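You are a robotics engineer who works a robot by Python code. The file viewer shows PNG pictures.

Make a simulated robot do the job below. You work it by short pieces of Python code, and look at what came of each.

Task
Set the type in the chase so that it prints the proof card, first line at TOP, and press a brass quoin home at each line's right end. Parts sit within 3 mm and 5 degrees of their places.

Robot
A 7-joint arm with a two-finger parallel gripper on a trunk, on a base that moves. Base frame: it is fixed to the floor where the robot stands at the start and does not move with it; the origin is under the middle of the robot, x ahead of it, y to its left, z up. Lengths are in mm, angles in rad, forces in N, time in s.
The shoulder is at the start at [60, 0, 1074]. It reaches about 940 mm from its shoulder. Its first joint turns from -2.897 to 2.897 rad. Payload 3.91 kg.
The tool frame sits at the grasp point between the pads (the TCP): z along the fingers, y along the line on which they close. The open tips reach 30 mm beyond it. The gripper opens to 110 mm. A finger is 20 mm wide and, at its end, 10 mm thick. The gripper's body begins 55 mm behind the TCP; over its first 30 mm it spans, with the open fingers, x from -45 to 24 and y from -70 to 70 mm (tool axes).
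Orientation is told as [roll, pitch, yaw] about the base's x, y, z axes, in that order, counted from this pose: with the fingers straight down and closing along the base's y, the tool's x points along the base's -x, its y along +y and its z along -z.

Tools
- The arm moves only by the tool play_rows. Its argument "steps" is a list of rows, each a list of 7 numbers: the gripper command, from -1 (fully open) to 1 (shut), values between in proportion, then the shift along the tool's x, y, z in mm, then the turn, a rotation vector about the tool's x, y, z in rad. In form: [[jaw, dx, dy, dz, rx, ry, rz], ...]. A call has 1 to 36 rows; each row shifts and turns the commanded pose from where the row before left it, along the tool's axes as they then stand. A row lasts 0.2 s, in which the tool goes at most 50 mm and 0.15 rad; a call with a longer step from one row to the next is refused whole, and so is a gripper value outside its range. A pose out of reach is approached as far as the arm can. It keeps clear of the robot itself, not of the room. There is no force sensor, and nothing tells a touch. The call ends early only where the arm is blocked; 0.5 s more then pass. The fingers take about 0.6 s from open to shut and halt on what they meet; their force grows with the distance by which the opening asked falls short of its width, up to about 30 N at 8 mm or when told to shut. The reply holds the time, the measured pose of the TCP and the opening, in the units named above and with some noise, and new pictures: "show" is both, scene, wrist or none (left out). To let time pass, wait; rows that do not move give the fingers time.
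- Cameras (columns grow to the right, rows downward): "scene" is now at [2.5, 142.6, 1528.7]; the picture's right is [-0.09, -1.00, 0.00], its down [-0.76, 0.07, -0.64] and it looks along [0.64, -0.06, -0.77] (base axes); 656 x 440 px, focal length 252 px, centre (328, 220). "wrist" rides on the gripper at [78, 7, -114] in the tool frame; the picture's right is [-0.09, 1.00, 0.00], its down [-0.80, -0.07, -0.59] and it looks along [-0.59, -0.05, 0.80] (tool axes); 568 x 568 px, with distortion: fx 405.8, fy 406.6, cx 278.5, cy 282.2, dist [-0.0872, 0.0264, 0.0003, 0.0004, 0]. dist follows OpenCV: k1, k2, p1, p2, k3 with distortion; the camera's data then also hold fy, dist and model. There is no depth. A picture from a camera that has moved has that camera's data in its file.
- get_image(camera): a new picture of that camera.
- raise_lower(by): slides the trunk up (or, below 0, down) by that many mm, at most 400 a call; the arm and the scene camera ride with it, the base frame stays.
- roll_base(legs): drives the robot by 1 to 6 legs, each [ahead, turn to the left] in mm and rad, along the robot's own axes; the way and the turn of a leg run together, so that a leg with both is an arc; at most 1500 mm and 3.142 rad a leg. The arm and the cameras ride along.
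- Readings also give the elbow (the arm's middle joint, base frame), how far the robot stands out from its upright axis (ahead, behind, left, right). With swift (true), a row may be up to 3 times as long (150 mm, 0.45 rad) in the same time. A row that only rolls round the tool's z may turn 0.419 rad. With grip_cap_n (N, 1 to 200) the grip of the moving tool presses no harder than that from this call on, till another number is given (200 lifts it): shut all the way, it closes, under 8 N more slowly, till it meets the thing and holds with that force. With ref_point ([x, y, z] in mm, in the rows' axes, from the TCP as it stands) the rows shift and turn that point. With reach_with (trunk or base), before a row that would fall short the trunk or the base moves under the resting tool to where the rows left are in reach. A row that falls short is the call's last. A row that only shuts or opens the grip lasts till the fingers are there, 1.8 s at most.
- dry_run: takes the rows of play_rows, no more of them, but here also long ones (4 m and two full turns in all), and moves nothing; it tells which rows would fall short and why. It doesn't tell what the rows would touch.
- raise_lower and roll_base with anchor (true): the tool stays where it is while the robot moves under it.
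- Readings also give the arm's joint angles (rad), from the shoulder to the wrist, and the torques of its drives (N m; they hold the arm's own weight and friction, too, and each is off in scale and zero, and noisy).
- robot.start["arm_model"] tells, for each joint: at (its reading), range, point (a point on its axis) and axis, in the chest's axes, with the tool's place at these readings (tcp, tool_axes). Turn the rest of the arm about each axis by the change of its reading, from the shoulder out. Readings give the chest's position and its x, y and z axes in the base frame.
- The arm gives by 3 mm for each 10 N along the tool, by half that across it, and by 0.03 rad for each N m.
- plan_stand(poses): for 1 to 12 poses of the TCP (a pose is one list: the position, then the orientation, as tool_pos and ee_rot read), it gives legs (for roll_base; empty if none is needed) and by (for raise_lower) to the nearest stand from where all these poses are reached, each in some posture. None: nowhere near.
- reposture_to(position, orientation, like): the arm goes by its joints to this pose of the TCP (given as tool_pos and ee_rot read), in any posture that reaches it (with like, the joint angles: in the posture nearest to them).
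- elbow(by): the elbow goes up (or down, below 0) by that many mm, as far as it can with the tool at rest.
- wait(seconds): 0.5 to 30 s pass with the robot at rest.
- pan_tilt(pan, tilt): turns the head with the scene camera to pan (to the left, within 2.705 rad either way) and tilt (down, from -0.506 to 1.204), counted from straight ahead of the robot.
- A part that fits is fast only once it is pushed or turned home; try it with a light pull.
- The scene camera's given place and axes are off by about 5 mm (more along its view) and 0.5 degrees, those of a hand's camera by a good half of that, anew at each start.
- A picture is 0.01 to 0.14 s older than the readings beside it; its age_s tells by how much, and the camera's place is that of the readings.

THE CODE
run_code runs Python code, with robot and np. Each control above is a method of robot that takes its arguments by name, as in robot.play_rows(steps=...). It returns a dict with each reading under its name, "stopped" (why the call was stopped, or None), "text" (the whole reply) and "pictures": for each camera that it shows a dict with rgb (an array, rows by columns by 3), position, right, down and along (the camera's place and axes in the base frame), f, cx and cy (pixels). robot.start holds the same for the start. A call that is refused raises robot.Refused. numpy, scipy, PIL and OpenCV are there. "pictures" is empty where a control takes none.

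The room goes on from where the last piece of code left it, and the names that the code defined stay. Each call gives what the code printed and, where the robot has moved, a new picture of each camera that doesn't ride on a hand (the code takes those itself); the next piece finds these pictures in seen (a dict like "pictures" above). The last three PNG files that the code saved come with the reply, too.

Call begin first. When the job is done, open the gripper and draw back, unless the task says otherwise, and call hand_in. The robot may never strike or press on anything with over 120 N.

Request:
begin()

```text
The code runs in /workdir/runs/start0.
t: 0.0
tool_pos: [424.3, -210.2, 1114.9]
ee_rot: [0.001, 0.0, -0.002]
finger_gap: 110.0
joint angles: [0.435, 0.143, -0.099, 1.895, 0.016, 1.103, -0.539]
joint torques: [-0.12, -8.94, -0.12, -5.19, -0.06, 0.09, 0.06]
elbow: [144.6, -43.0, 1443.9]
trunk travel left (down, up): [-519.0, 91.0]
robot x, y, heading: [2.2, -5.6, -0.0]
stands out: [480.0, 250.0, 258.0, 280.0]
chest position: [-0.2, 0.5, 1076.5]
chest axes: [[1.0, 0.0, 0.0], [0.0, 1.0, 0.0], [0.0, 0.0, 1.0]]
head pan, tilt: [-0.094, 0.871]
at 0 s; pictures: scene
```

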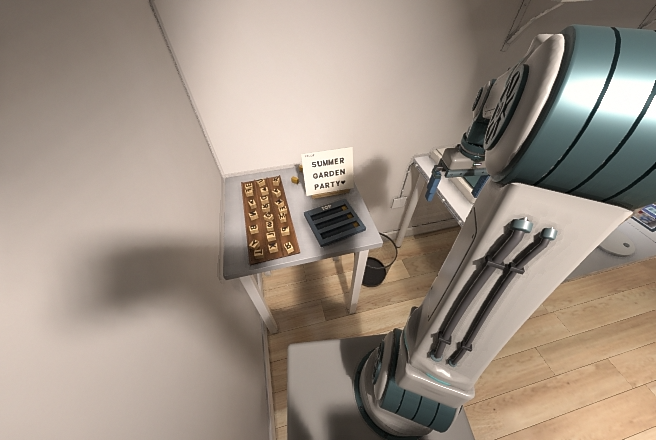

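```python
import cv2, json
from PIL import Image
print({k:v for k,v in robot.start.items() if k not in('pictures',)})
p=robot.start['pictures']
for k,v in p.items():
    print(k,{a:b for a,b in v.items() if a!='rgb'})
s=robot.get_image(camera='scene')
im=s['pictures']['scene']['rgb']
Image.fromarray(im[130:300,200:400]).resize((1200,1020),Image.LANCZOS).save('s.png')
w=robot.get_image(camera='wrist')
print({a:b for a,b in w['pictures']['wrist'].items() if a!='rgb'})
Image.fromarray(w['pictures']['wrist']['rgb']).save('w.png')
```

```text
{'stopped': None, 'text': 't: 0.0\ntool_pos: [424.3, -210.2, 1114.9]\nee_rot: [0.001, 0.0, -0.002]\nfinger_gap: 110.0\njoint angles: [0.435, 0.143, -0.099, 1.895, 0.016, 1.103, -0.539]\njoint torques: [-0.12, -8.94, -0.12, -5.19, -0.06, 0.09, 0.06]\nelbow: [144.6, -43.0, 1443.9]\ntrunk travel left (down, up): [-519.0, 91.0]\nrobot x, y, heading: [2.2, -5.6, -0.0]\nstands out: [480.0, 250.0, 258.0, 280.0]\nchest position: [-0.2, 0.5, 1076.5]\nchest axes: [[1.0, 0.0, 0.0], [0.0, 1.0, 0.0], [0.0, 0.0, 1.0]]\nhead pan, tilt: [-0.094, 0.871]', 't': 0.0, 'tool_pos': [424.3, -210.2, 1114.9], 'ee_rot': [0.001, 0.0, -0.002], 'finger_gap': 110.0, 'joint angles': [0.435, 0.143, -0.099, 1.895, 0.016, 1.103, -0.539], 'joint torques': [-0.12, -8.94, -0.12, -5.19, -0.06, 0.09, 0.06], 'elbow': [144.6, -43.0, 1443.9], 'trunk travel left (down, up)': [-519.0, 91.0], 'robot x, y, heading': [2.2, -5.6, -0.0], 'stands out': [480.0, 250.0, 258.0, 280.0], 'chest position': [-0.2, 0.5, 1076.5], 'chest axes': [[1.0, 0.0, 0.0], [0.0, 1.0, 0.0], [0.0, 0.0, 1.0]], 'head pan, tilt': [-0.094, 0.871], 'arm_model': {'at': [0.43389, 0.14399, -0.09896, 1.89525, 0.01606, 1.10305, -0.53913], 'range': [[-2.86234, 2.86234], [-1.46608, 2.05949], [-2.56563, 2.56563], [0.03491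, 2.56563], [-2.86234, 2.86234], [-2.00713, 2.00713], [-3.00197, 3.00197]], 'point': [[60.0, 0.0, -159.9], [60.0, 0.0, 0.1], [74.8, -6.9, 112.9], [141.6, -42.0, 370.7], [242.3, -101.5, 354.0], [424.7, -210.5, 246.7], [424.7, -210.5, 176.7]], 'axis': [[0.0, 0.0, -1.0], [0.4204, 0.9074, 0.0], [0.1301, -0.0603, 0.9897], [0.5071, 0.8618, -0.0141], [0.7661, -0.4581, -0.4508], [0.5133, 0.8582, 0.0002], [0.0001, 0.0001, -1.0]], 'slides': [False, False, False, False, False, False, False], 'tcp': [424.7, -210.5, 41.7], 'tool_axes': [[-1.0, 0.0, -0.0001], [0.0, 1.0, 0.0001], [0.0001, 0.0001, -1.0]]}}
scene {'position': array([   2.5,  142.6, 1528.7]), 'right': array([-0.0945, -0.9955,  0.    ]), 'down': array([-0.762 ,  0.0723, -0.6435]), 'along': array([ 0.6406, -0.0608, -0.7654]), 'f': 251.5, 'cx': 328.0, 'cy': 220.0, 'age_s': 0.032}
wrist {'position': array([ 345. , -204.2, 1229.3]), 'right': array([8.820e-02, 9.961e-01, 4.000e-04]), 'down': array([ 0.801 , -0.0711,  0.5943]), 'along': array([ 0.592 , -0.0521, -0.8042]), 'f': 405.8, 'cx': 278.5, 'cy': 282.2, 'fy': 406.6, 'dist': array([-0.0872,  0.0264,  0.0003,  0.0004,  0.    ]), 'model': 'radial', 'age_s': 0.023}
{'position': array([ 345. , -204.2, 1229.3]), 'right': array([8.820e-02, 9.961e-01, 4.000e-04]), 'down': array([ 0.801 , -0.0711,  0.5943]), 'along': array([ 0.592 , -0.0521, -0.8042]), 'f': 405.8, 'cx': 278.5, 'cy': 282.2, 'fy': 406.6, 'dist': array([-0.0872,  0.0264,  0.0003,  0.0004,  0.    ]), 'model': 'radial', 'age_s': 0.023}
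at 0 s; pictures: s.png, w.png
```

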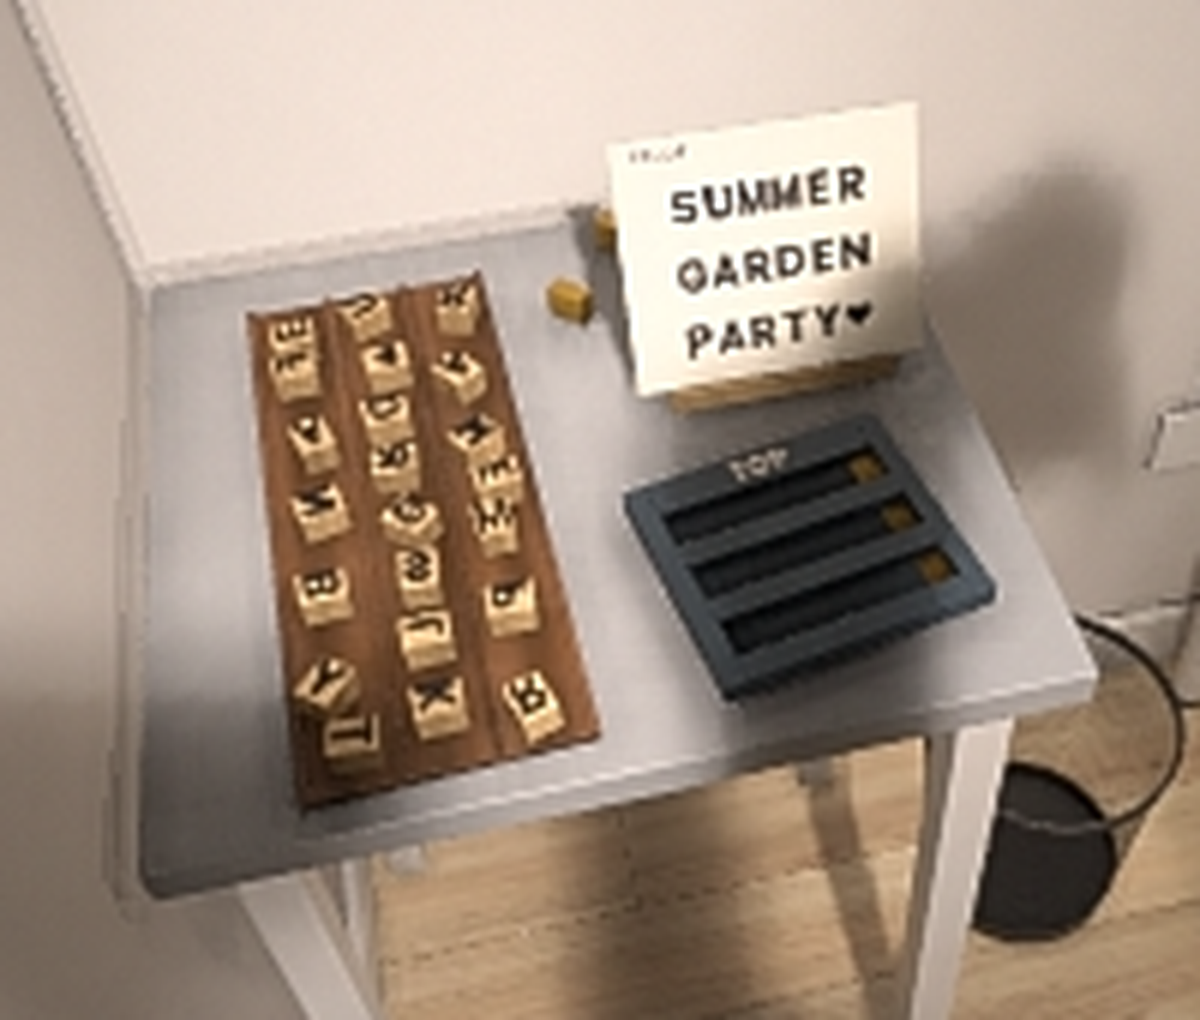

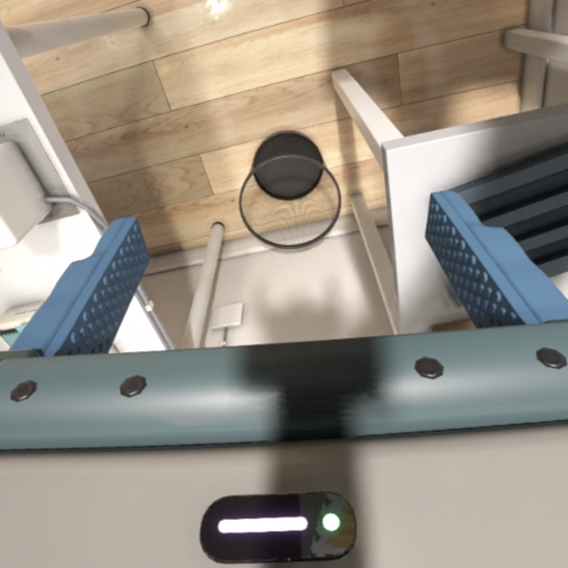

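```python
from scipy.spatial.transform import Rotation as Rot
def ray(c,u,v):
    if 'dist' in c:
        K=np.array([[c['f'],0,c['cx']],[0,c['fy'],c['cy']],[0,0,1]])
        x,y=cv2.undistortPoints(np.array([[[u,v]]],float),K,np.array(c['dist'],float))[0,0]
    else:
        x,y=(u-c['cx'])/c['f'],(v-c['cy'])/c['f']
    d=np.array(c['along'])+x*np.array(c['right'])+y*np.array(c['down'])
    return np.array(c['position'],float),d/np.linalg.norm(d)
def onz(c,u,v,z):
    o,d=ray(c,u,v); return o+d*(z-o[2])/d[2]
def proj(c,P):
    P=np.atleast_2d(P)-c['position']
    X=np.stack([P@c['right'],P@c['down'],P@c['along']],1)
    x=X[:,0]/X[:,2];y=X[:,1]/X[:,2]
    if 'dist' in c:
        k1,k2,p1,p2,k3=c['dist'];r2=x*x+y*y
        g=1+k1*r2+k2*r2**2+k3*r2**3
        xd=x*g+2*p1*x*y+p2*(r2+2*x*x);yd=y*g+p1*(r2+2*y*y)+2*p2*x*y
        return np.stack([c['f']*xd+c['cx'],c['fy']*yd+c['cy']],1)
    return np.stack([c['f']*x+c['cx'],c['f']*y+c['cy']],1)
def tri(rs):
    A=np.zeros((3,3));b=np.zeros(3)
    for o,d in rs:
        M=np.eye(3)-np.outer(d,d);A+=M;b+=M@o
    P=np.linalg.solve(A,b)
    return P,[float(np.linalg.norm(np.cross(P-o,d))) for o,d in rs]
np.set_printoptions(precision=2,suppress=True,linewidth=160)
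S0=s['pictures']['scene'];W0=w['pictures']['wrist']
P,e=tri([ray(S0,382,242),ray(W0,384,146)]);print(P,e)
zt=P[2]
for n,(u,v) in dict(nl=(145,875),fl=(150,290),fr=(900,200),tray1=(247,313),tray2=(478,272),tray3=(600,738),tray4=(300,808),ch1=(625,495),ch2=(873,413),ch3=(997,588),ch4=(728,690),q1=(570,305),q2=(605,235),cardb=(680,412),cardb2=(895,375)).items():
    print(n,onz(S0,200+u/6,130+v/6,zt))
```

```text
[497.61 -99.79 789.3 ] [2.952942191116757, 2.9529421911167257]
nl [418.05 440.76 789.3 ]
fl [906.62 518.51 789.3 ]
fr [960.73 -53.06 789.3 ]
tray1 [873.79 443.44 789.3 ]
tray2 [904.27 276.23 789.3 ]
tray3 [482.02 194.38 789.3 ]
tray4 [451.83 361.8  789.3 ]
ch1 [668.65 173.7  789.3 ]
ch2 [728.3    1.05 789.3 ]
ch3 [568.93 -54.58 789.3 ]
ch4 [508.32 118.33 789.3 ]
q1 [860.27 207.7  789.3 ]
q2 [939.16 179.98 789.3 ]
cardb [741.83 133.36 789.3 ]
cardb2 [764.17 -19.62 789.3 ]
at 0 s; pictures: none, as the robot has not moved
```

```python
R0=np.diag([-1.,1,-1])
def Rof(e): return Rot.from_euler('xyz',e).as_matrix()@R0
def eof(R): return Rot.from_matrix(R@R0.T).as_euler('xyz')
def Ry(yaw,pitch=0,roll=0): return Rof([roll,pitch,yaw])
ST={'last':w,'jaw':-1.0}
def upd(r):
    ST['last']=r
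    if r.get('stopped'): print('STOPPED:',r['stopped'])
    return r
def pose(r=None):
    r=r or ST['last']; return np.array(r['tool_pos'],float),Rof(r['ee_rot'])
def jaw_of(gap): return float(np.clip(1-2*gap/110,-1,1))
def rows_between(p0,Ra,p1,Rb,jaw,step=40,rstep=0.13,nmin=1):
    rv=Rot.from_matrix(Ra.T@Rb).as_rotvec()
    ang=np.linalg.norm(rv)
    n=max(nmin,int(np.ceil(np.linalg.norm(p1-p0)/step)),int(np.ceil(ang/rstep)))
    rows=[];R=Ra.copy()
    for i in range(n):
        d=R.T@((p1-p0)/n)
        rows.append([jaw,*map(float,d),*map(float,rv/n)])
        R=R@Rot.from_rotvec(rv/n).as_matrix()
    return rows
def play(rows,**kw):
    r=None
    for i in range(0,len(rows),36):
        r=upd(robot.play_rows(steps=rows[i:i+36],**kw))
        if r['stopped']: break
    return r
def goto(p,R=None,jaw=None,step=40,rstep=0.13,**kw):
    p0,Ra=pose()
    if R is None:R=Ra
    if jaw is not None: ST['jaw']=jaw
    r=play(rows_between(p0,Ra,np.array(p,float),R,ST['jaw'],step,rstep),**kw)
    return r
def brief(r=None):
    r=r or ST['last']
    print('t',r['t'],'pos',r['tool_pos'],'rot',r['ee_rot'],'gap',r['finger_gap'],'q',r['joint angles'],'elb',r['elbow'])
PIC={}
def snap(name,scale=2,save=True):
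    r=robot.get_image(camera='wrist'); c=r['pictures']['wrist']; 
    if 'tool_pos' in r: c['tool_pos']=r['tool_pos'];c['ee_rot']=r['ee_rot']
    PIC[name]=c
    if save: Image.fromarray(c['rgb']).resize((568*scale,568*scale),Image.BICUBIC).save(name+'.png')
    return c
print(w.keys())
r=goto([560,40,1000],Ry(0));brief()
c=snap('a1')
```

```text
dict_keys(['stopped', 'text', 'taken', 'pictures'])
Traceback (most recent call last):
  File "code3", line 47, in <module>
    r=goto([560,40,1000],Ry(0));brief()
  File "code3", line 31, in goto
    p0,Ra=pose()
          ~~~~^^
  File "code3", line 12, in pose
    r=r or ST['last']; return np.array(r['tool_pos'],float),Rof(r['ee_rot'])
                                       ~^^^^^^^^^^^^
KeyError: 'tool_pos'
at 0 s; pictures: none, as the robot has not moved
```

```python
print(w['text'],w['taken'])
ST['last']=robot.start
def snap(name,scale=2,save=True):
    r=robot.get_image(camera='wrist'); c=r['pictures']['wrist']; 
    c['tool_pos']=ST['last']['tool_pos'];c['ee_rot']=ST['last']['ee_rot']
    PIC[name]=c
    if save: Image.fromarray(c['rgb']).resize((568*scale,568*scale),Image.BICUBIC).save(name+'.png')
    return c
r=goto([560,40,1000],Ry(0));brief()
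c=snap('a1')
```

```text
taken 
t 2.1 pos [560.1, 40.3, 1000.2] rot [-0.001, 0.002, -0.002] gap 110.0 q [-0.023, 0.473, 0.073, 1.777, -0.044, 0.895, 0.117] elb [268.0, 7.6, 1394.8]
at 2 s; pictures: scene, a1.png
```

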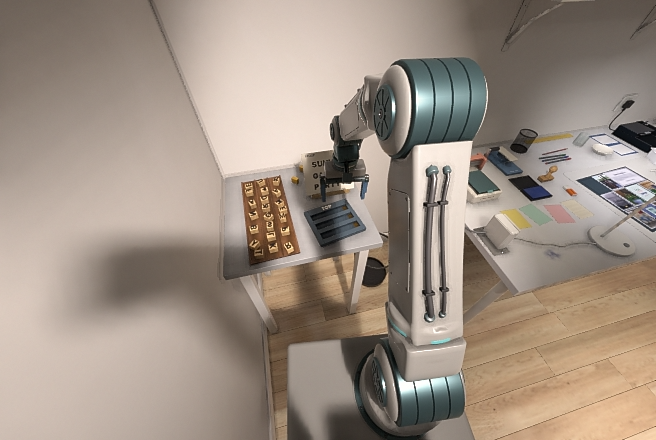

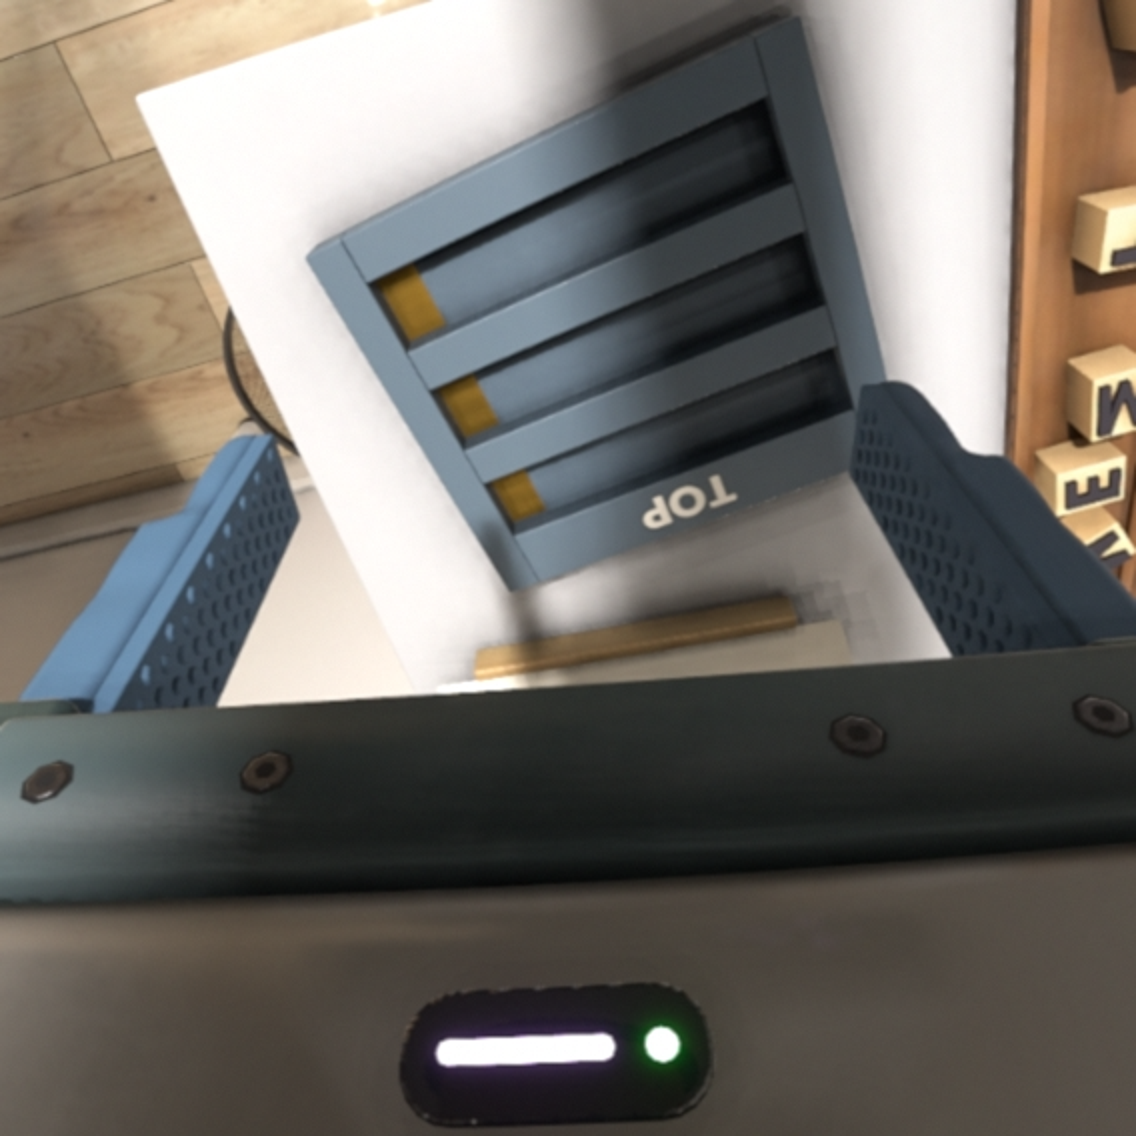

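```python
r=upd(robot.pan_tilt(pan=0.5,tilt=1.2));c=r['pictures']['scene'];PIC['sd']=c
Image.fromarray(c['rgb']).resize((1312,880),Image.BICUBIC).save('sd.png')
print(r['text']);print(c['position'])
r=goto([540,280,1000],Ry(0));brief()
c=snap('a2')
```

```text
t: 3.5
tool_pos: [560.2, 40.0, 1000.4]
ee_rot: [0.001, 0.0, -0.002]
finger_gap: 110.0
joint angles: [-0.021, 0.471, 0.073, 1.778, -0.042, 0.894, 0.113]
joint torques: [-0.18, -13.25, 0.23, -4.55, -0.04, 0.09, 0.06]
elbow: [266.7, 10.6, 1396.9]
trunk travel left (down, up): [-519.0, 91.0]
robot x, y, heading: [2.2, -5.6, -0.0]
stands out: [610.0, 250.0, 269.0, 258.0]
chest position: [-0.1, 0.6, 1076.5]
chest axes: [[1.0, 0.0, -0.0001], [0.0, 1.0, -0.0001], [0.0001, 0.0001, 1.0]]
head pan, tilt: [0.499, 1.199]
[ -26.2  177.6 1506. ]
t 5.5 pos [538.2, 279.4, 1002.4] rot [0.001, 0.0, -0.002] gap 110.0 q [-0.445, 0.592, 0.119, 1.571, -0.079, 0.984, 0.588] elb [279.1, 109.1, 1370.6]
at 6 s; pictures: scene, sd.png, a2.png
```

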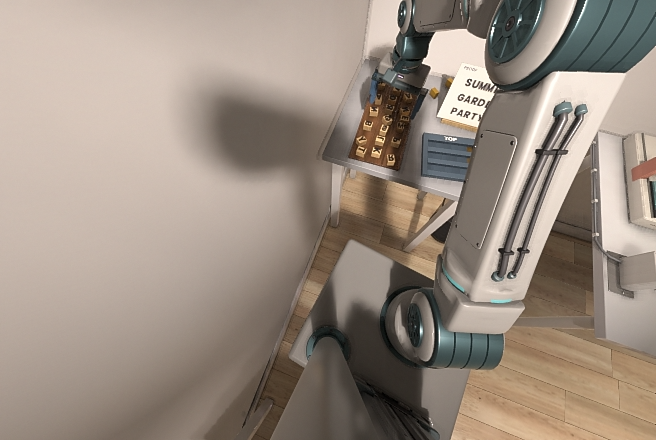

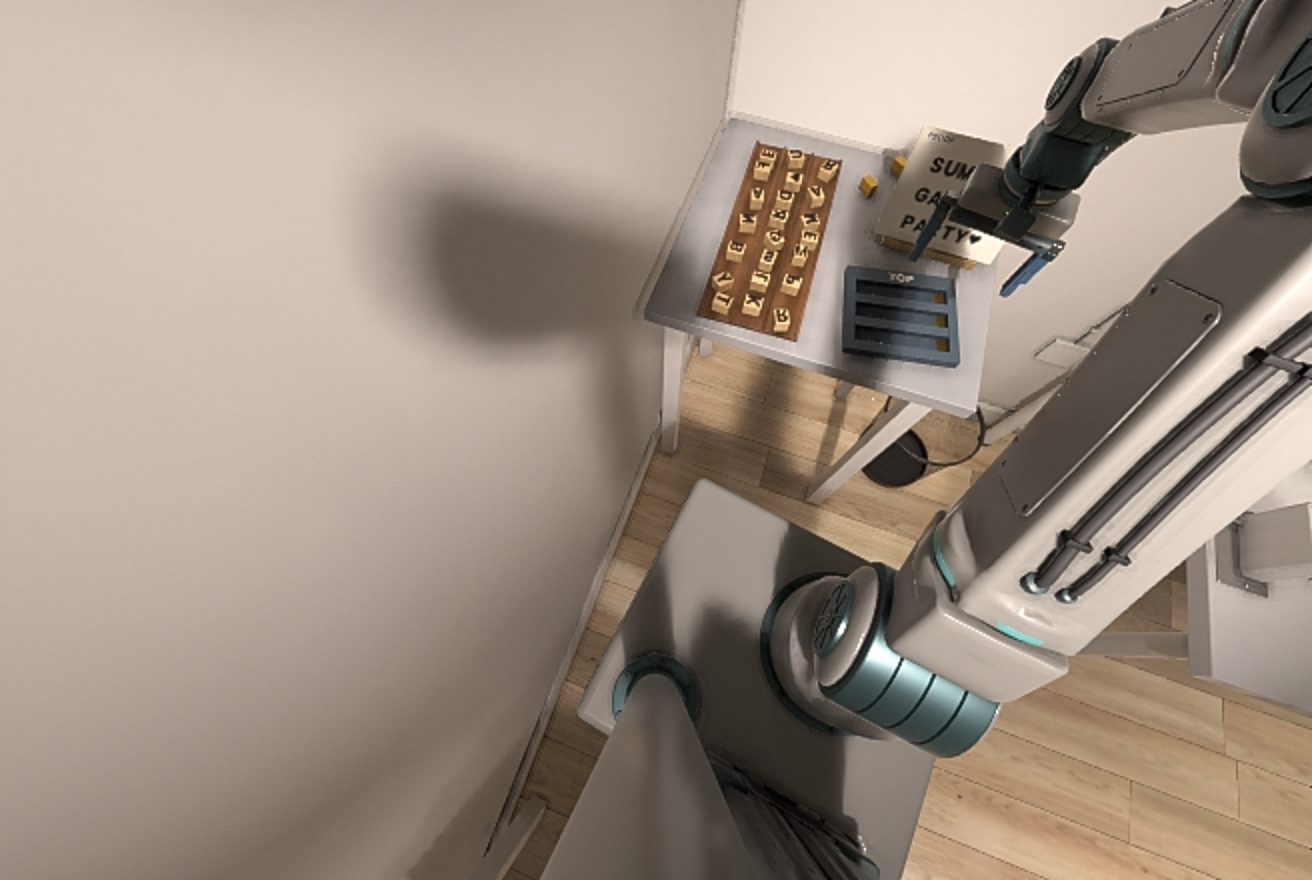

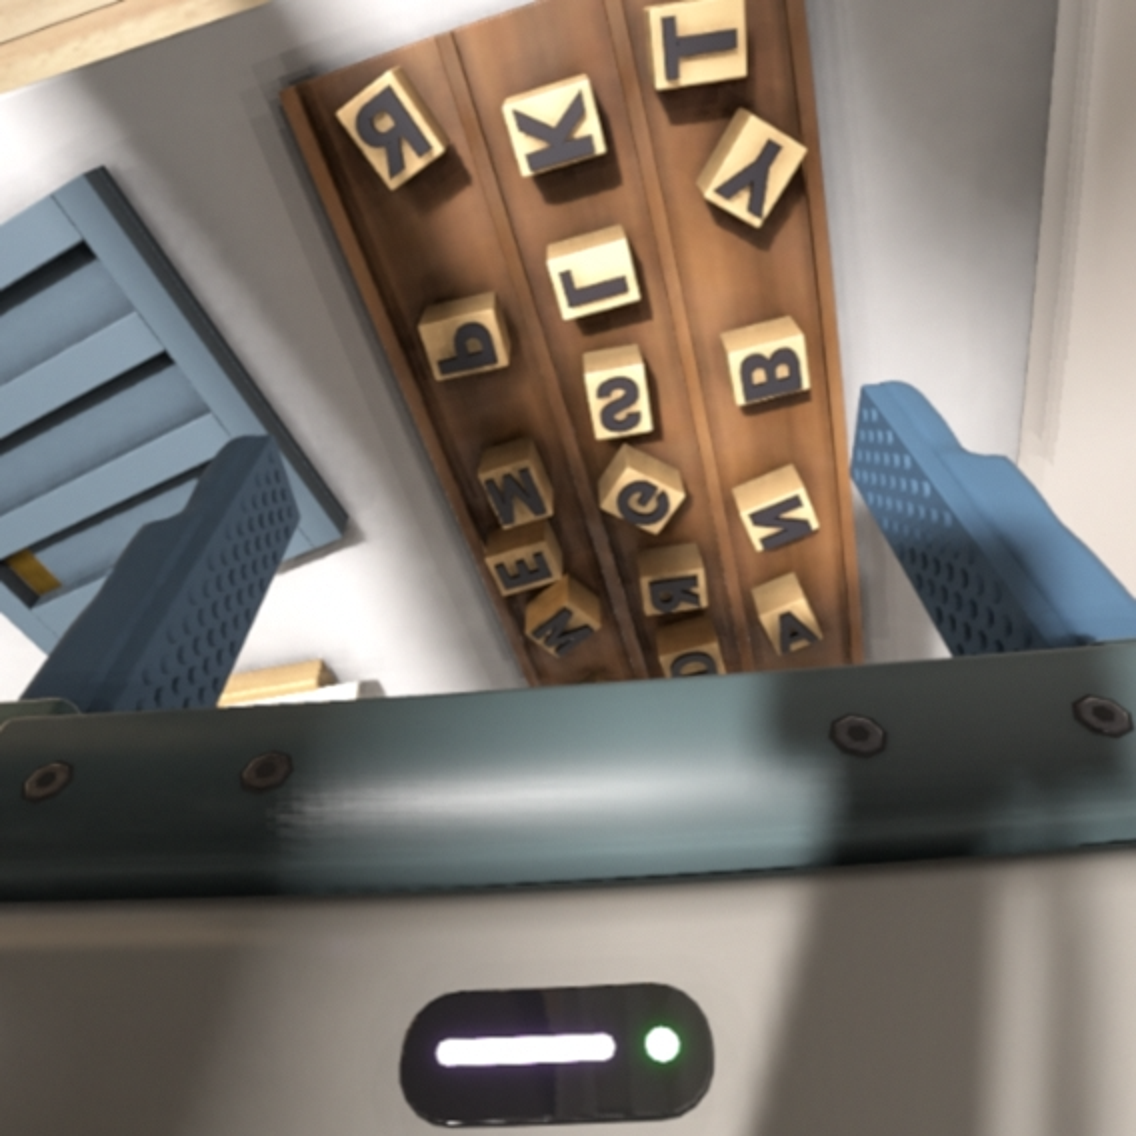

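```python
c=PIC['sd']
th=0.15;U=np.array([np.cos(th),np.sin(th),0]);V=np.array([-np.sin(th),np.cos(th),0])
for n,(u,v,z) in dict(legL=(668,452,0),legR=(815,502,0),wall1=(655,447,0),wall2=(525,785,0),plate=(703,480,900),plate2=(580,715,900),tnl=(645,312,790),tnr=(975,410,790),tfl=(732,120,790),desk=(1190,675,750),thing=(535,800,0)).items():
    P=onz(c,u/2,v/2,z);print(n,P,P@U,P@V)
p0,Ra=pose()
for d in (680,700,720,735):
    p1=np.array([60+d*np.cos(.4),d*np.sin(.4),850])
    r=robot.dry_run(steps=rows_between(p0,Ra,p1,Ra,-1,step=100));print(d,r['text'])
r=robot.plan_stand(poses=[[860,410,850,0,0,0],[930,180,850,0,0,0],[480,340,850,0,0,0],[560,-20,850,0,0,0]]);print(r['text'])
```

```text
legL [470.53 405.29   0.  ] 525.8138094693754 330.42872408371005
legR [542.88 -67.1    0.  ] 526.7594809429438 -147.47819223954914
wall1 [465.59 449.77   0.  ] 527.5778415049589 375.139188226566
wall2 [-494.93  299.93    0.  ] -444.5463635308296 370.5260670416455
plate [161.81 213.09 900.  ] 191.83254244428255 186.51825264439714
plate2 [-134.1   210.91  900.  ] -101.07983457401468 228.58289229059892
tnl [413.77 439.14 790.  ] 474.75036160412117 372.3765924431765
tnr [ 501.68 -102.52  790.  ] 480.7280420588217 -176.33766312485062
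tfl [904.09 509.94 790.  ] 970.1426312723538 369.10500424625917
desk [ 279.38 -485.92  750.  ] 203.62635683481548 -522.2163532498373
thing [-509.45  259.93    0.  ] -464.8850604506495 333.14112246096255
680 every row is in reach
700 every row is in reach
720 every row is in reach
735 every row is in reach
legs: [[0.0, 0.321], [237.2, 0.0], [0.0, -0.321]]
by: 0.0
at 6 s; pictures: scene
```

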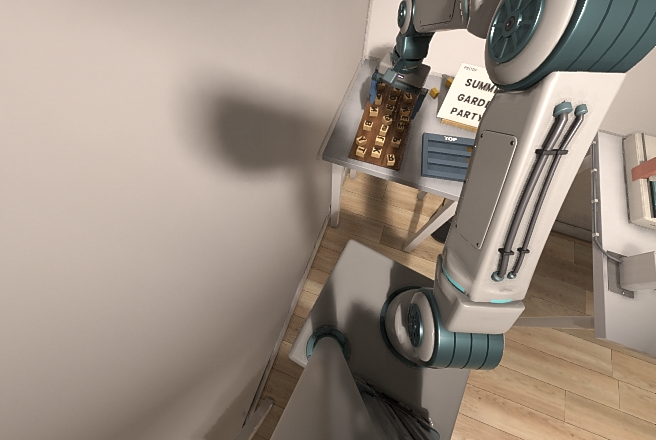

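```python
r=goto([450,0,1100],Ry(0));brief()
r=upd(robot.pan_tilt(pan=0.1,tilt=1.0))
r=upd(robot.roll_base(legs=[[0,0.33],[150,0],[0,-0.18],[65,0]]));print(r['text'])
```

```text
t 7.6 pos [451.4, -0.1, 1097.4] rot [0.002, -0.001, 0.0] gap 110.0 q [-0.01, 0.086, -0.014, 2.025, 0.005, 1.03, -0.007] elb [129.7, -0.2, 1451.2]
t: 12.8
tool_pos: [652.3, 120.5, 1096.4]
ee_rot: [-0.002, -0.002, 0.143]
finger_gap: 110.0
joint angles: [-0.012, 0.087, -0.014, 2.023, 0.0, 1.031, 0.0]
joint torques: [-0.03, -8.0, -0.06, -4.99, -0.05, 0.11, 0.07]
elbow: [335.8, 76.0, 1448.0]
trunk travel left (down, up): [-519.0, 91.0]
robot x, y, heading: [206.0, 58.1, 0.141]
stands out: [496.0, 250.0, 258.0, 258.0]
chest position: [206.8, 54.7, 1074.3]
chest axes: [[0.9898, 0.1425, -0.0004], [-0.1425, 0.9898, -0.0001], [0.0004, 0.0001, 1.0]]
head pan, tilt: [0.099, 0.998]
at 13 s; pictures: scene
```

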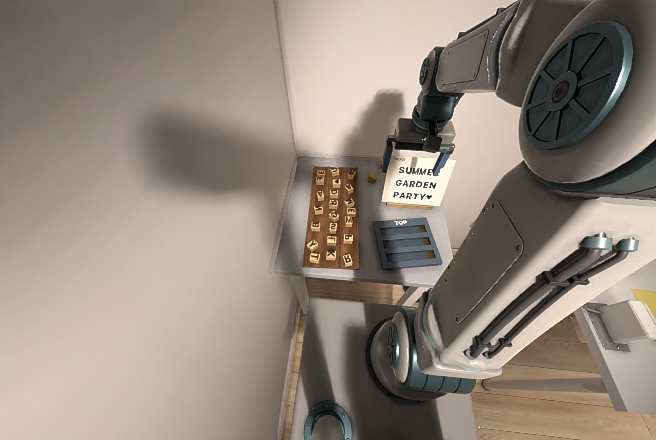

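```python
def UV(u,v,z): return U*u+V*v+np.array([0,0,z])
def toUV(P): P=np.asarray(P); return np.stack([P@U,P@V,P[...,2]],-1)
r=goto(UV(780,200,1030),Ry(th));brief()
c=snap('a3')
r=goto(UV(830,90,1060),Ry(th-1.4));brief()
c=snap('a4')
```

```text
t 14.5 pos [739.6, 314.7, 1031.7] rot [0.005, 0.006, 0.151] gap 110.0 q [-0.274, 0.513, 0.091, 1.606, -0.047, 1.028, 0.368] elb [464.8, 157.4, 1387.9]
t 17.2 pos [808.4, 213.5, 1058.4] rot [0.001, 0.0, -1.25] gap 110.0 q [-0.29, 0.555, -0.246, 1.47, 0.141, 1.133, 1.414] elb [478.3, 155.9, 1379.9]
at 17 s; pictures: scene, a3.png, a4.png
```

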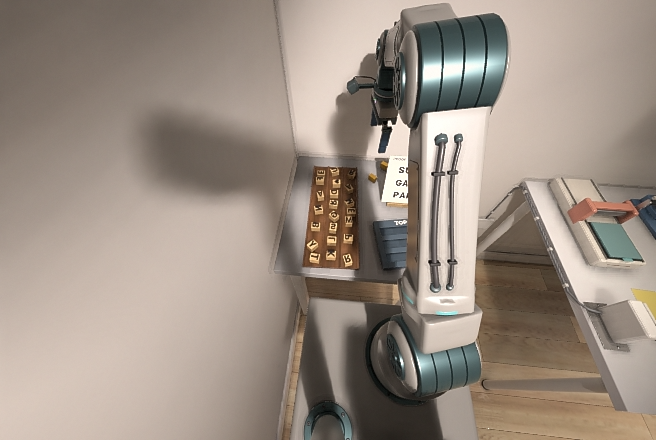

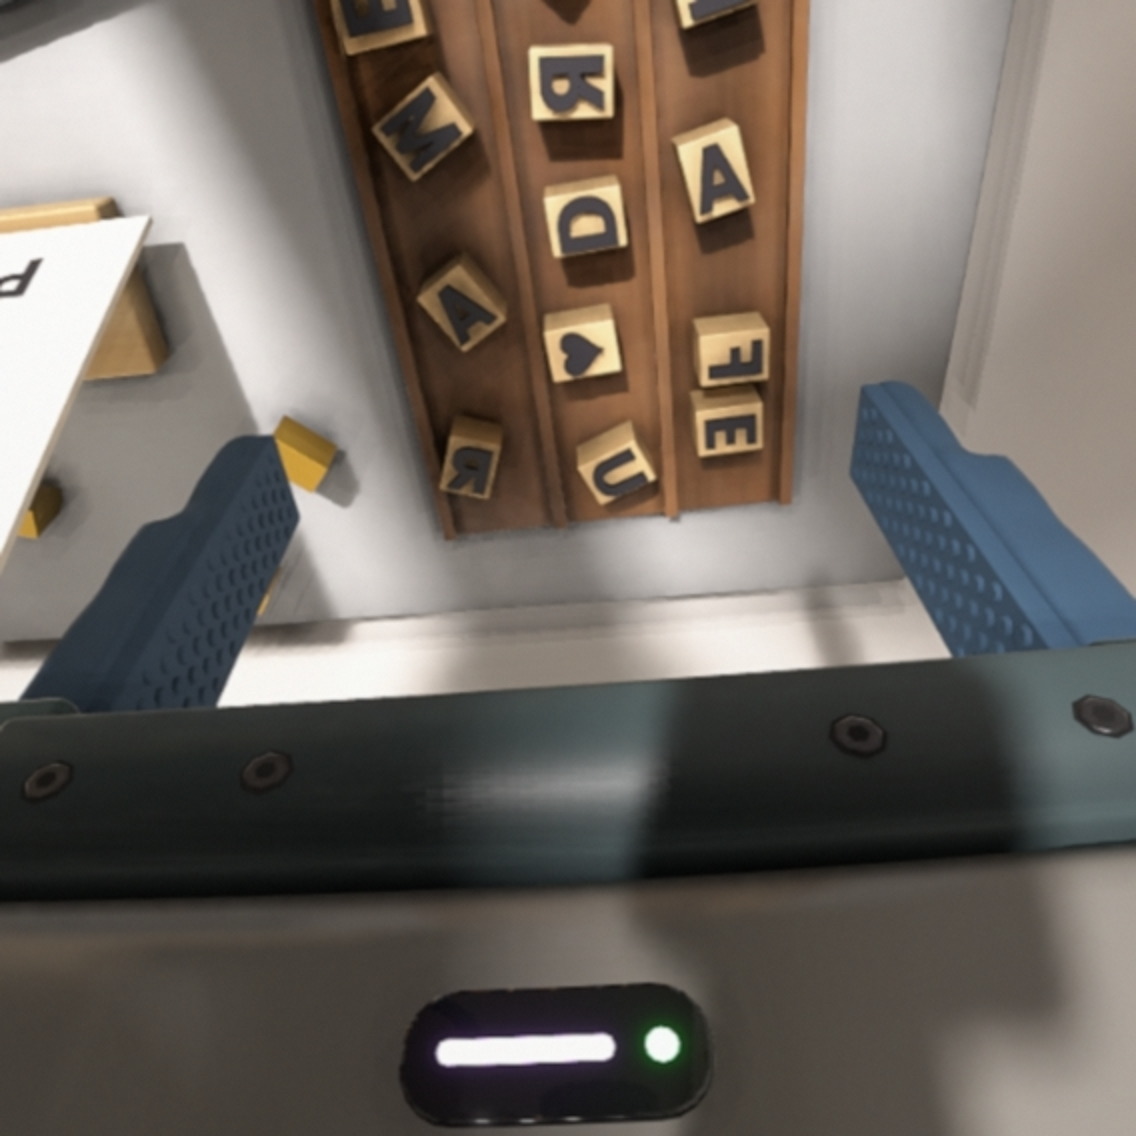

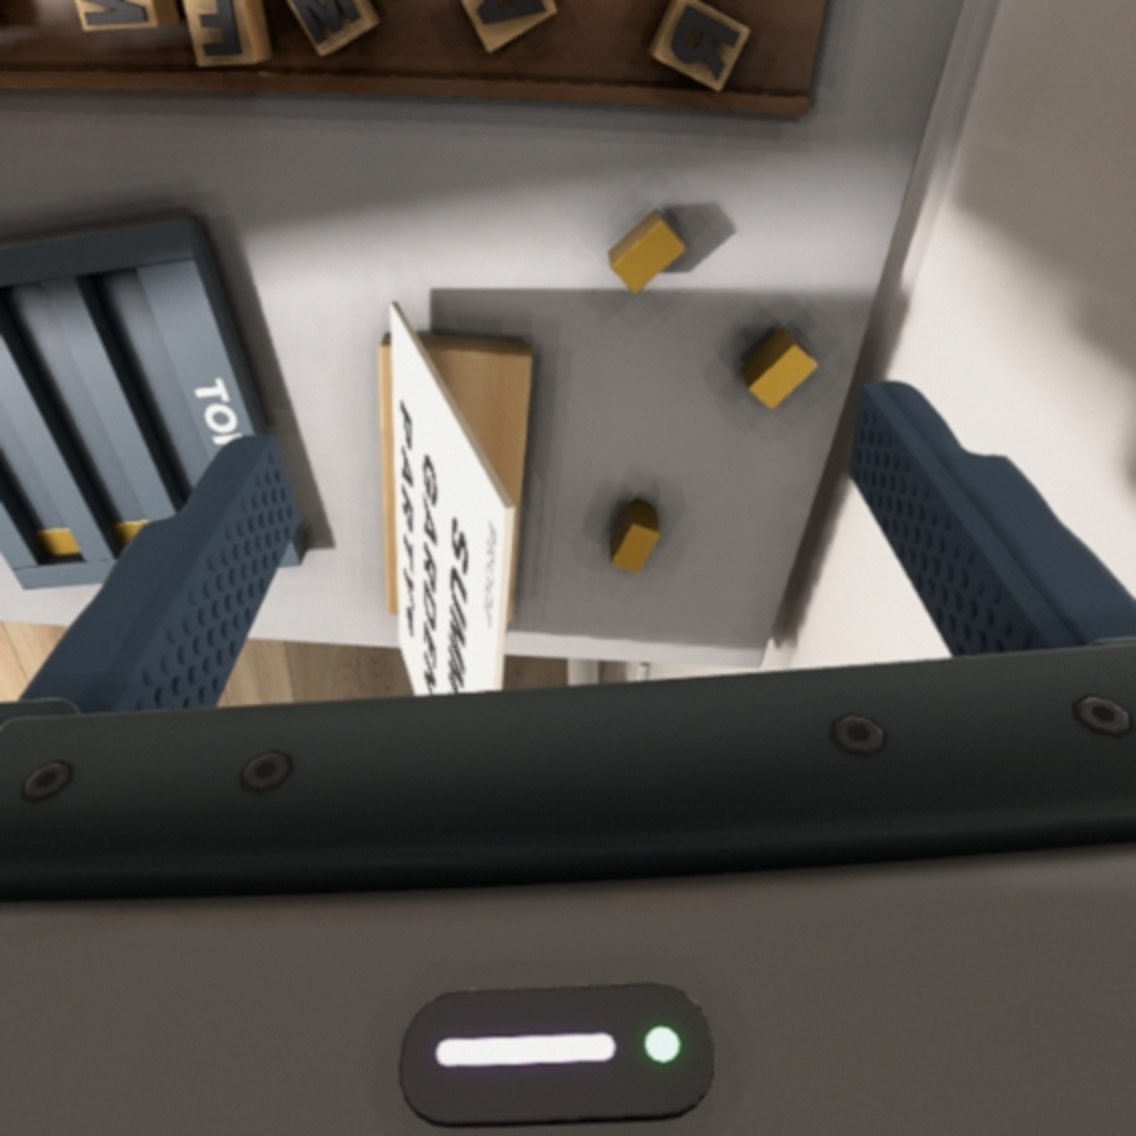

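```python
def T2(*obs):
    P,e=tri([ray(PIC[n],(u+.5)/2-.5,(v+.5)/2-.5) for n,u,v in obs]);return toUV(P),np.round(e,1)
print('card bl',T2(('a3',150,217),('a4',393,302)))
P,e=tri([ray(PIC['a4'],256,253.5),ray(S0,200+607/6,130+143/6)]);print('card tl',toUV(P),e)
P,e=tri([ray(PIC['sd'],927/2,128/2),ray(PIC['a4'],256,253.5)]);print('card tl',toUV(P),e)
print('card tr',toUV(onz(S0,200+918/6,130+101/6,P[2])))
print('stand',T2(('a3',157,372),('a4',531,356)))
print('tray c',T2(('a3',447,538),('a4',808,112)))
print('R far corners',T2(('a3',487,499),('a4',750,28)),T2(('a3',440,489),('a4',722,90)))
print('quoin',T2(('a3',311,491),('a4',684,246)))
print('chase',T2(('a1',801,17),('a2',85,174)),T2(('a1',766,98),('a2',83,240)))
print('chase',T2(('a1',513,591),('a4',302,562)))
for n in ('a1','a2','a3','a4'):
    c=PIC[n];R=Rof(c['ee_rot']);print(R.T@(c['position']-c['tool_pos']),np.round(R.T@c['right'],4).tolist(),np.round(R.T@c['along'],4).tolist())
for n,(u,v) in dict(q1=(648,255),q2=(780,373),q3=(636,548)).items():
    print(n,toUV(onz(PIC['a4'],u/2,v/2,820)))
```

```text
card bl (array([758.61,  42.56, 815.5 ]), array([1.6, 1.6]))
card tl [818.93  42.76 970.64] [3.569797930693571, 3.569797930693331]
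card tl [819.44  37.4  965.4 ] [1.7791145920102274, 1.7791145920101588]
card tr [ 819.05 -157.7   965.4 ]
stand (array([821.94,  22.08, 816.14]), array([1.5, 1.5]))
tray c (array([927.68, 133.12, 806.41]), array([1.7, 1.7]))
R far corners (array([893.15, 160.29, 828.67]), array([2., 2.])) (array([887.25, 139.  , 826.2 ]), array([1.8, 1.8]))
quoin (array([882.18,  79.66, 827.05]), array([2., 2.]))
chase (array([507.11,  44.66, 822.62]), array([0.6, 0.6])) (array([527.01,  31.73, 822.49]), array([0.2, 0.2]))
chase (array([ 704.83, -101.85,  818.44]), array([0.5, 0.5]))
[  78.84    5.73 -114.15] [-0.0855, 0.9964, 0.0] [-0.5921, -0.0508, 0.8042]
[  78.31    6.46 -112.99] [-0.0871, 0.9962, 0.0018] [-0.5915, -0.0532, 0.8046]
[  79.27    7.27 -114.39] [-0.0885, 0.996, 0.0024] [-0.5951, -0.0549, 0.8018]
[  78.14    4.37 -115.1 ] [-0.089, 0.996, -0.0013] [-0.5918, -0.0518, 0.8043]
q1 [869.6   74.53 820.  ]
q2 [938.79  26.53 820.  ]
q3 [885.42 -77.87 820.  ]
at 17 s; pictures: none, as the robot has not moved
```

```python
r=goto(UV(700,190,1040),Ry(th));
for i in range(4):
    r=upd(robot.wait(seconds=0.5));print(r['tool_pos'],r['ee_rot'],r['chest position'])
    for j in range(2):
        c=robot.get_image(camera='wrist')['pictures']['wrist'];print('   ',c['position'],np.round(c['along'],4).tolist(),np.round(c['right'],4).tolist())
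r=upd(robot.play_rows(steps=[[-1,0,0,0,0,0,0]],show='wrist'));c=r['pictures']['wrist'];R=Rof(r['ee_rot'])
print(r['tool_pos'],r['ee_rot'],R.T@(c['position']-r['tool_pos']),np.round(R.T@c['right'],4).tolist(),np.round(R.T@c['along'],4).tolist())
print(UV(700,190,1040))
```

```text
[663.6, 292.2, 1040.3] [-0.002, -0.007, 0.144] [206.2, 56.9, 1073.9]
    [ 583.2  286.7 1152.8] [0.5972, 0.0351, -0.8014] [-0.0575, 0.9984, 0.0008]
    [ 583.2  286.7 1152.8] [0.5972, 0.0351, -0.8014] [-0.0575, 0.9984, 0.0008]
[663.6, 292.2, 1040.2] [-0.002, -0.007, 0.144] [206.2, 56.9, 1073.9]
    [ 583.3  286.7 1152.8] [0.5972, 0.0348, -0.8014] [-0.0571, 0.9984, 0.0008]
    [ 583.3  286.7 1152.8] [0.5972, 0.0348, -0.8014] [-0.0571, 0.9984, 0.0008]
[663.6, 292.2, 1040.2] [-0.002, -0.007, 0.144] [206.2, 56.9, 1073.9]
    [ 583.3  286.7 1152.8] [0.5972, 0.0348, -0.8014] [-0.0571, 0.9984, 0.0008]
    [ 583.3  286.7 1152.8] [0.5972, 0.0348, -0.8014] [-0.0571, 0.9984, 0.0008]
[663.6, 292.2, 1040.3] [-0.002, -0.007, 0.144] [206.2, 56.9, 1073.9]
    [ 583.3  286.7 1152.8] [0.5972, 0.0348, -0.8014] [-0.0571, 0.9984, 0.0008]
    [ 583.3  286.7 1152.8] [0.5972, 0.0348, -0.8014] [-0.0571, 0.9984, 0.0008]
[663.6, 292.2, 1040.2] [-0.002, -0.007, 0.144] [  79.47    5.85 -113.17] [-0.0868, 0.9963, -0.0022] [-0.5904, -0.0496, 0.8057]
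[ 663.75  292.47 1040.  ]
at 22 s; pictures: scene
```

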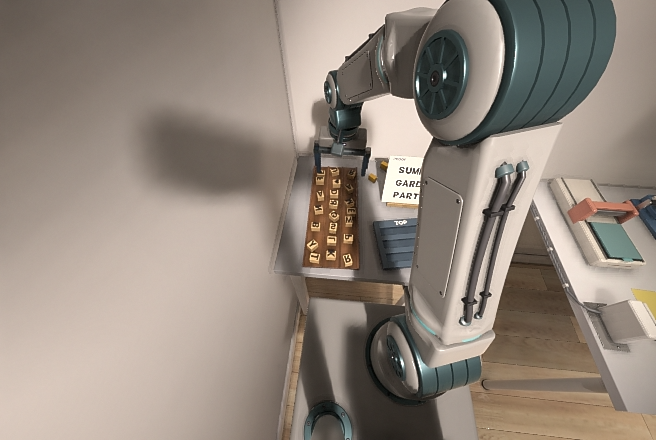

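```python
def Rv(yaw,tilt=0):  # yaw in the room frame, tilt about the tool's own y (camera more downward)
    return Rot.from_euler('z',th+yaw).as_matrix()@Rot.from_euler('y',tilt).as_matrix()@R0
def look(name,u,v,z,yaw,tilt=0,save=False):
    goto(UV(u,v,z),Rv(yaw,tilt)); upd(robot.wait(seconds=0.5)); c=snap(name,save=save); c['q']=ST['last']['joint angles']; c['chest']=ST['last']['chest position']
    print(name,toUV(np.array(c['tool_pos'])),c['ee_rot'],c['q']); return c
views=[('c0',700,215,960,0,0),('c1',790,215,950,0,0.2),('c2',800,215,950,-1.3,0),('c3',700,215,950,-1.57,0.3),('c4',600,215,950,-1.3,0),('c5',560,215,950,0,0.25),('c6',600,215,950,1.4,0),('c7',700,215,950,2.4,0),('c8',780,215,950,1.57,0.2),('c9',640,215,920,0.3,0)]
for v in views: look(*v)
def sheet(names,fn,cols=3,crop=360):
    ims=[PIC[n]['rgb'][:crop] for n in names]
    while len(ims)%cols: ims.append(np.zeros_like(ims[0]))
    Image.fromarray(np.vstack([np.hstack(ims[i:i+cols]) for i in range(0,len(ims),cols)])).save(fn)
sheet([v[0] for v in views],'sheet.png')
```

```text
c0 [699.55 214.77 960.3 ] [-0.002, 0.001, 0.152] [-0.365, 0.464, 0.077, 1.936, -0.051, 0.747, 0.459]
c1 [789.29 215.67 949.9 ] [0.002, 0.199, 0.156] [-0.276, 0.749, 0.098, 1.457, 0.002, 1.127, 0.34]
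c2 [802.24 216.34 950.6 ] [-0.006, -0.003, -1.149] [-0.522, 0.695, -0.248, 1.571, 0.199, 0.906, 1.499]
c3 [699.24 215.43 949.  ] [0.003, 0.3, -1.426] [-0.379, 0.459, -0.093, 2.026, 0.565, 0.642, 1.412]
c4 [600.25 212.89 950.4 ] [0.0, 0.008, -1.149] [-0.724, 0.316, -0.229, 2.243, 0.143, 0.593, 1.681]
c5 [559.99 214.83 950.1 ] [-0.002, 0.251, 0.152] [-0.426, 0.346, 0.106, 2.213, 0.119, 0.808, 0.429]
c6 [598.82 215.43 948.4 ] [0.0, 0.005, 1.547] [-0.236, 0.33, 0.34, 2.239, -0.195, 0.602, -0.682]
c7 [699.63 215.97 951.8 ] [-0.003, -0.002, 2.551] [0.01, 0.538, 0.548, 1.941, -0.393, 0.768, -1.648]
c8 [780.12 213.21 949.  ] [-0.003, 0.197, 1.716] [-0.265, 0.682, 0.237, 1.606, -0.394, 0.991, -0.88]
c9 [639.49 214.85 919.3 ] [-0.005, 0.006, 0.456] [-0.454, 0.445, 0.04, 2.136, -0.04, 0.567, 0.213]
at 45 s; pictures: scene, sheet.png
```

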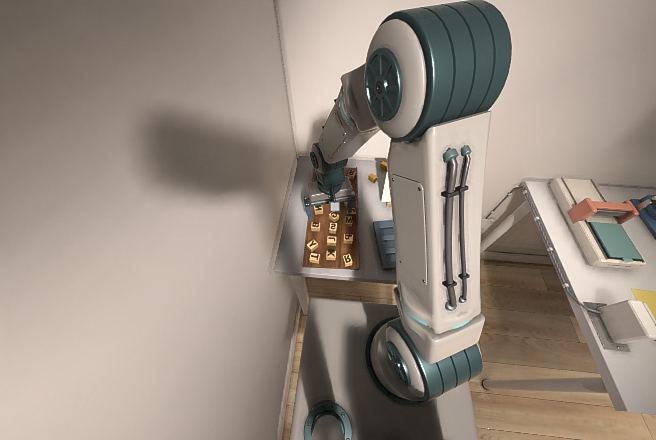

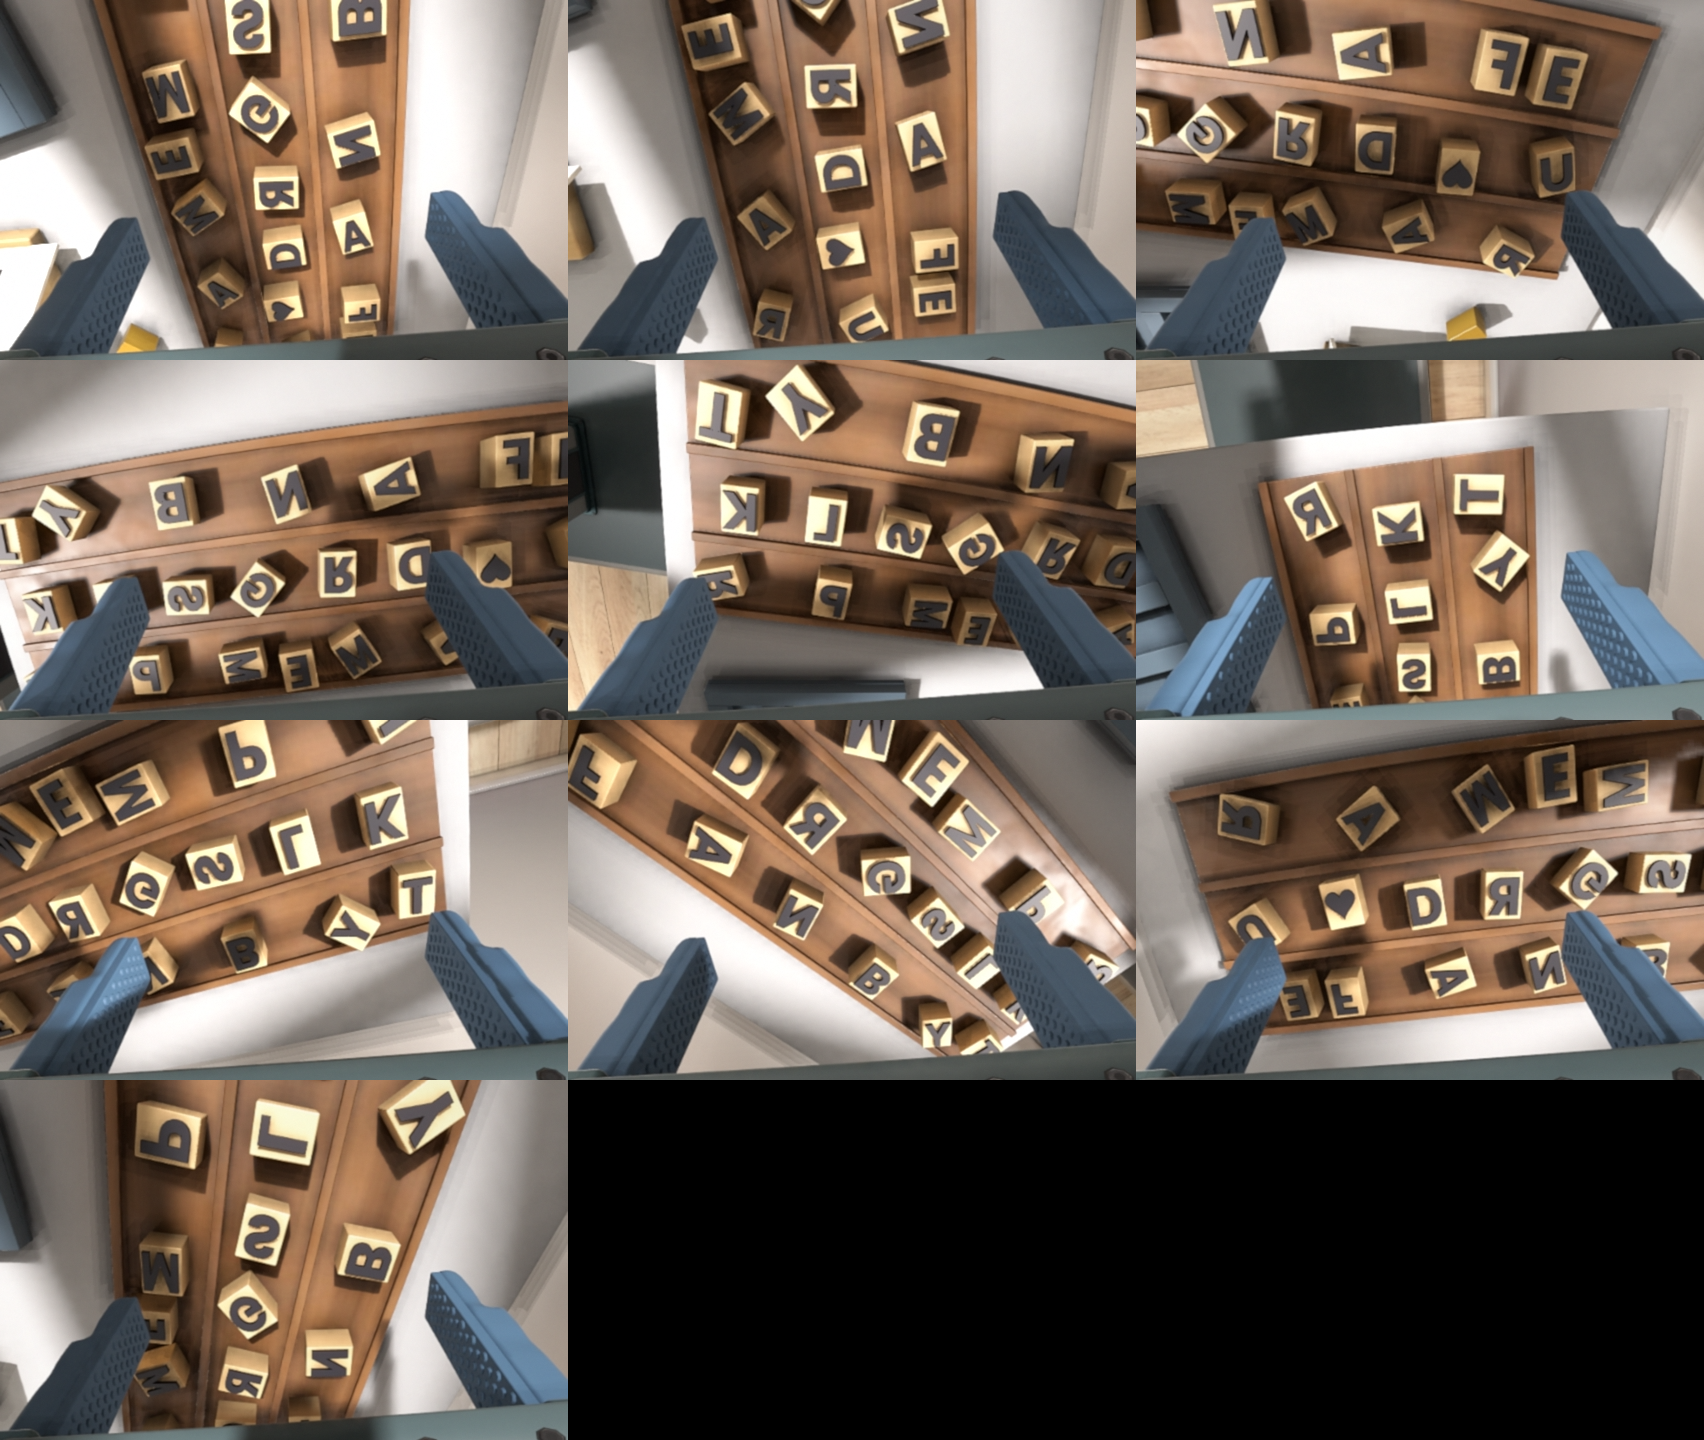

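```python
def ortho(c,u0,u1,v0,v1,z,res=0.25,mask=None):
    # image: up = +u, left = +v (as seen from the robot)
    us=np.arange(u1,u0,-res);vs=np.arange(v1,v0,-res)
    uu,vv=np.meshgrid(us,vs,indexing='ij')
    P=uu[...,None]*U+vv[...,None]*V+np.array([0,0,z])
    px=proj(c,P.reshape(-1,3)).reshape(len(us),len(vs),2).astype(np.float32)
    D=(P-c['position']); dz=D@c['along']; bad=(np.hypot(D@c['right'],D@c['down'])>1.2*dz)
    px[bad]=-100
    o=cv2.remap(c['rgb'],px[...,0],px[...,1],cv2.INTER_CUBIC)
    if mask is not None:
        m=cv2.remap(mask,px[...,0],px[...,1],cv2.INTER_NEAREST);return o,m
    return o
MOPEN=np.full((568,568),255,np.uint8)
cv2.fillPoly(MOPEN,[np.array([[0,345],[65,257],[88,250],[112,213],[140,213],[154,260],[114,350],[470,326],[421,236],[428,187],[456,186],[486,222],[508,225],[568,295],[568,568],[0,568]])],0)
MOPEN[:3]=0;MOPEN[:,:3]=0;MOPEN[:,-3:]=0
ims=[ortho(PIC[n],490,940,120,320,829,res=0.5) for n in ('c5','c0','c1','c8')]
Image.fromarray(np.hstack(ims)).save('o.png')
```

```text
at 45 s; pictures: o.png
```

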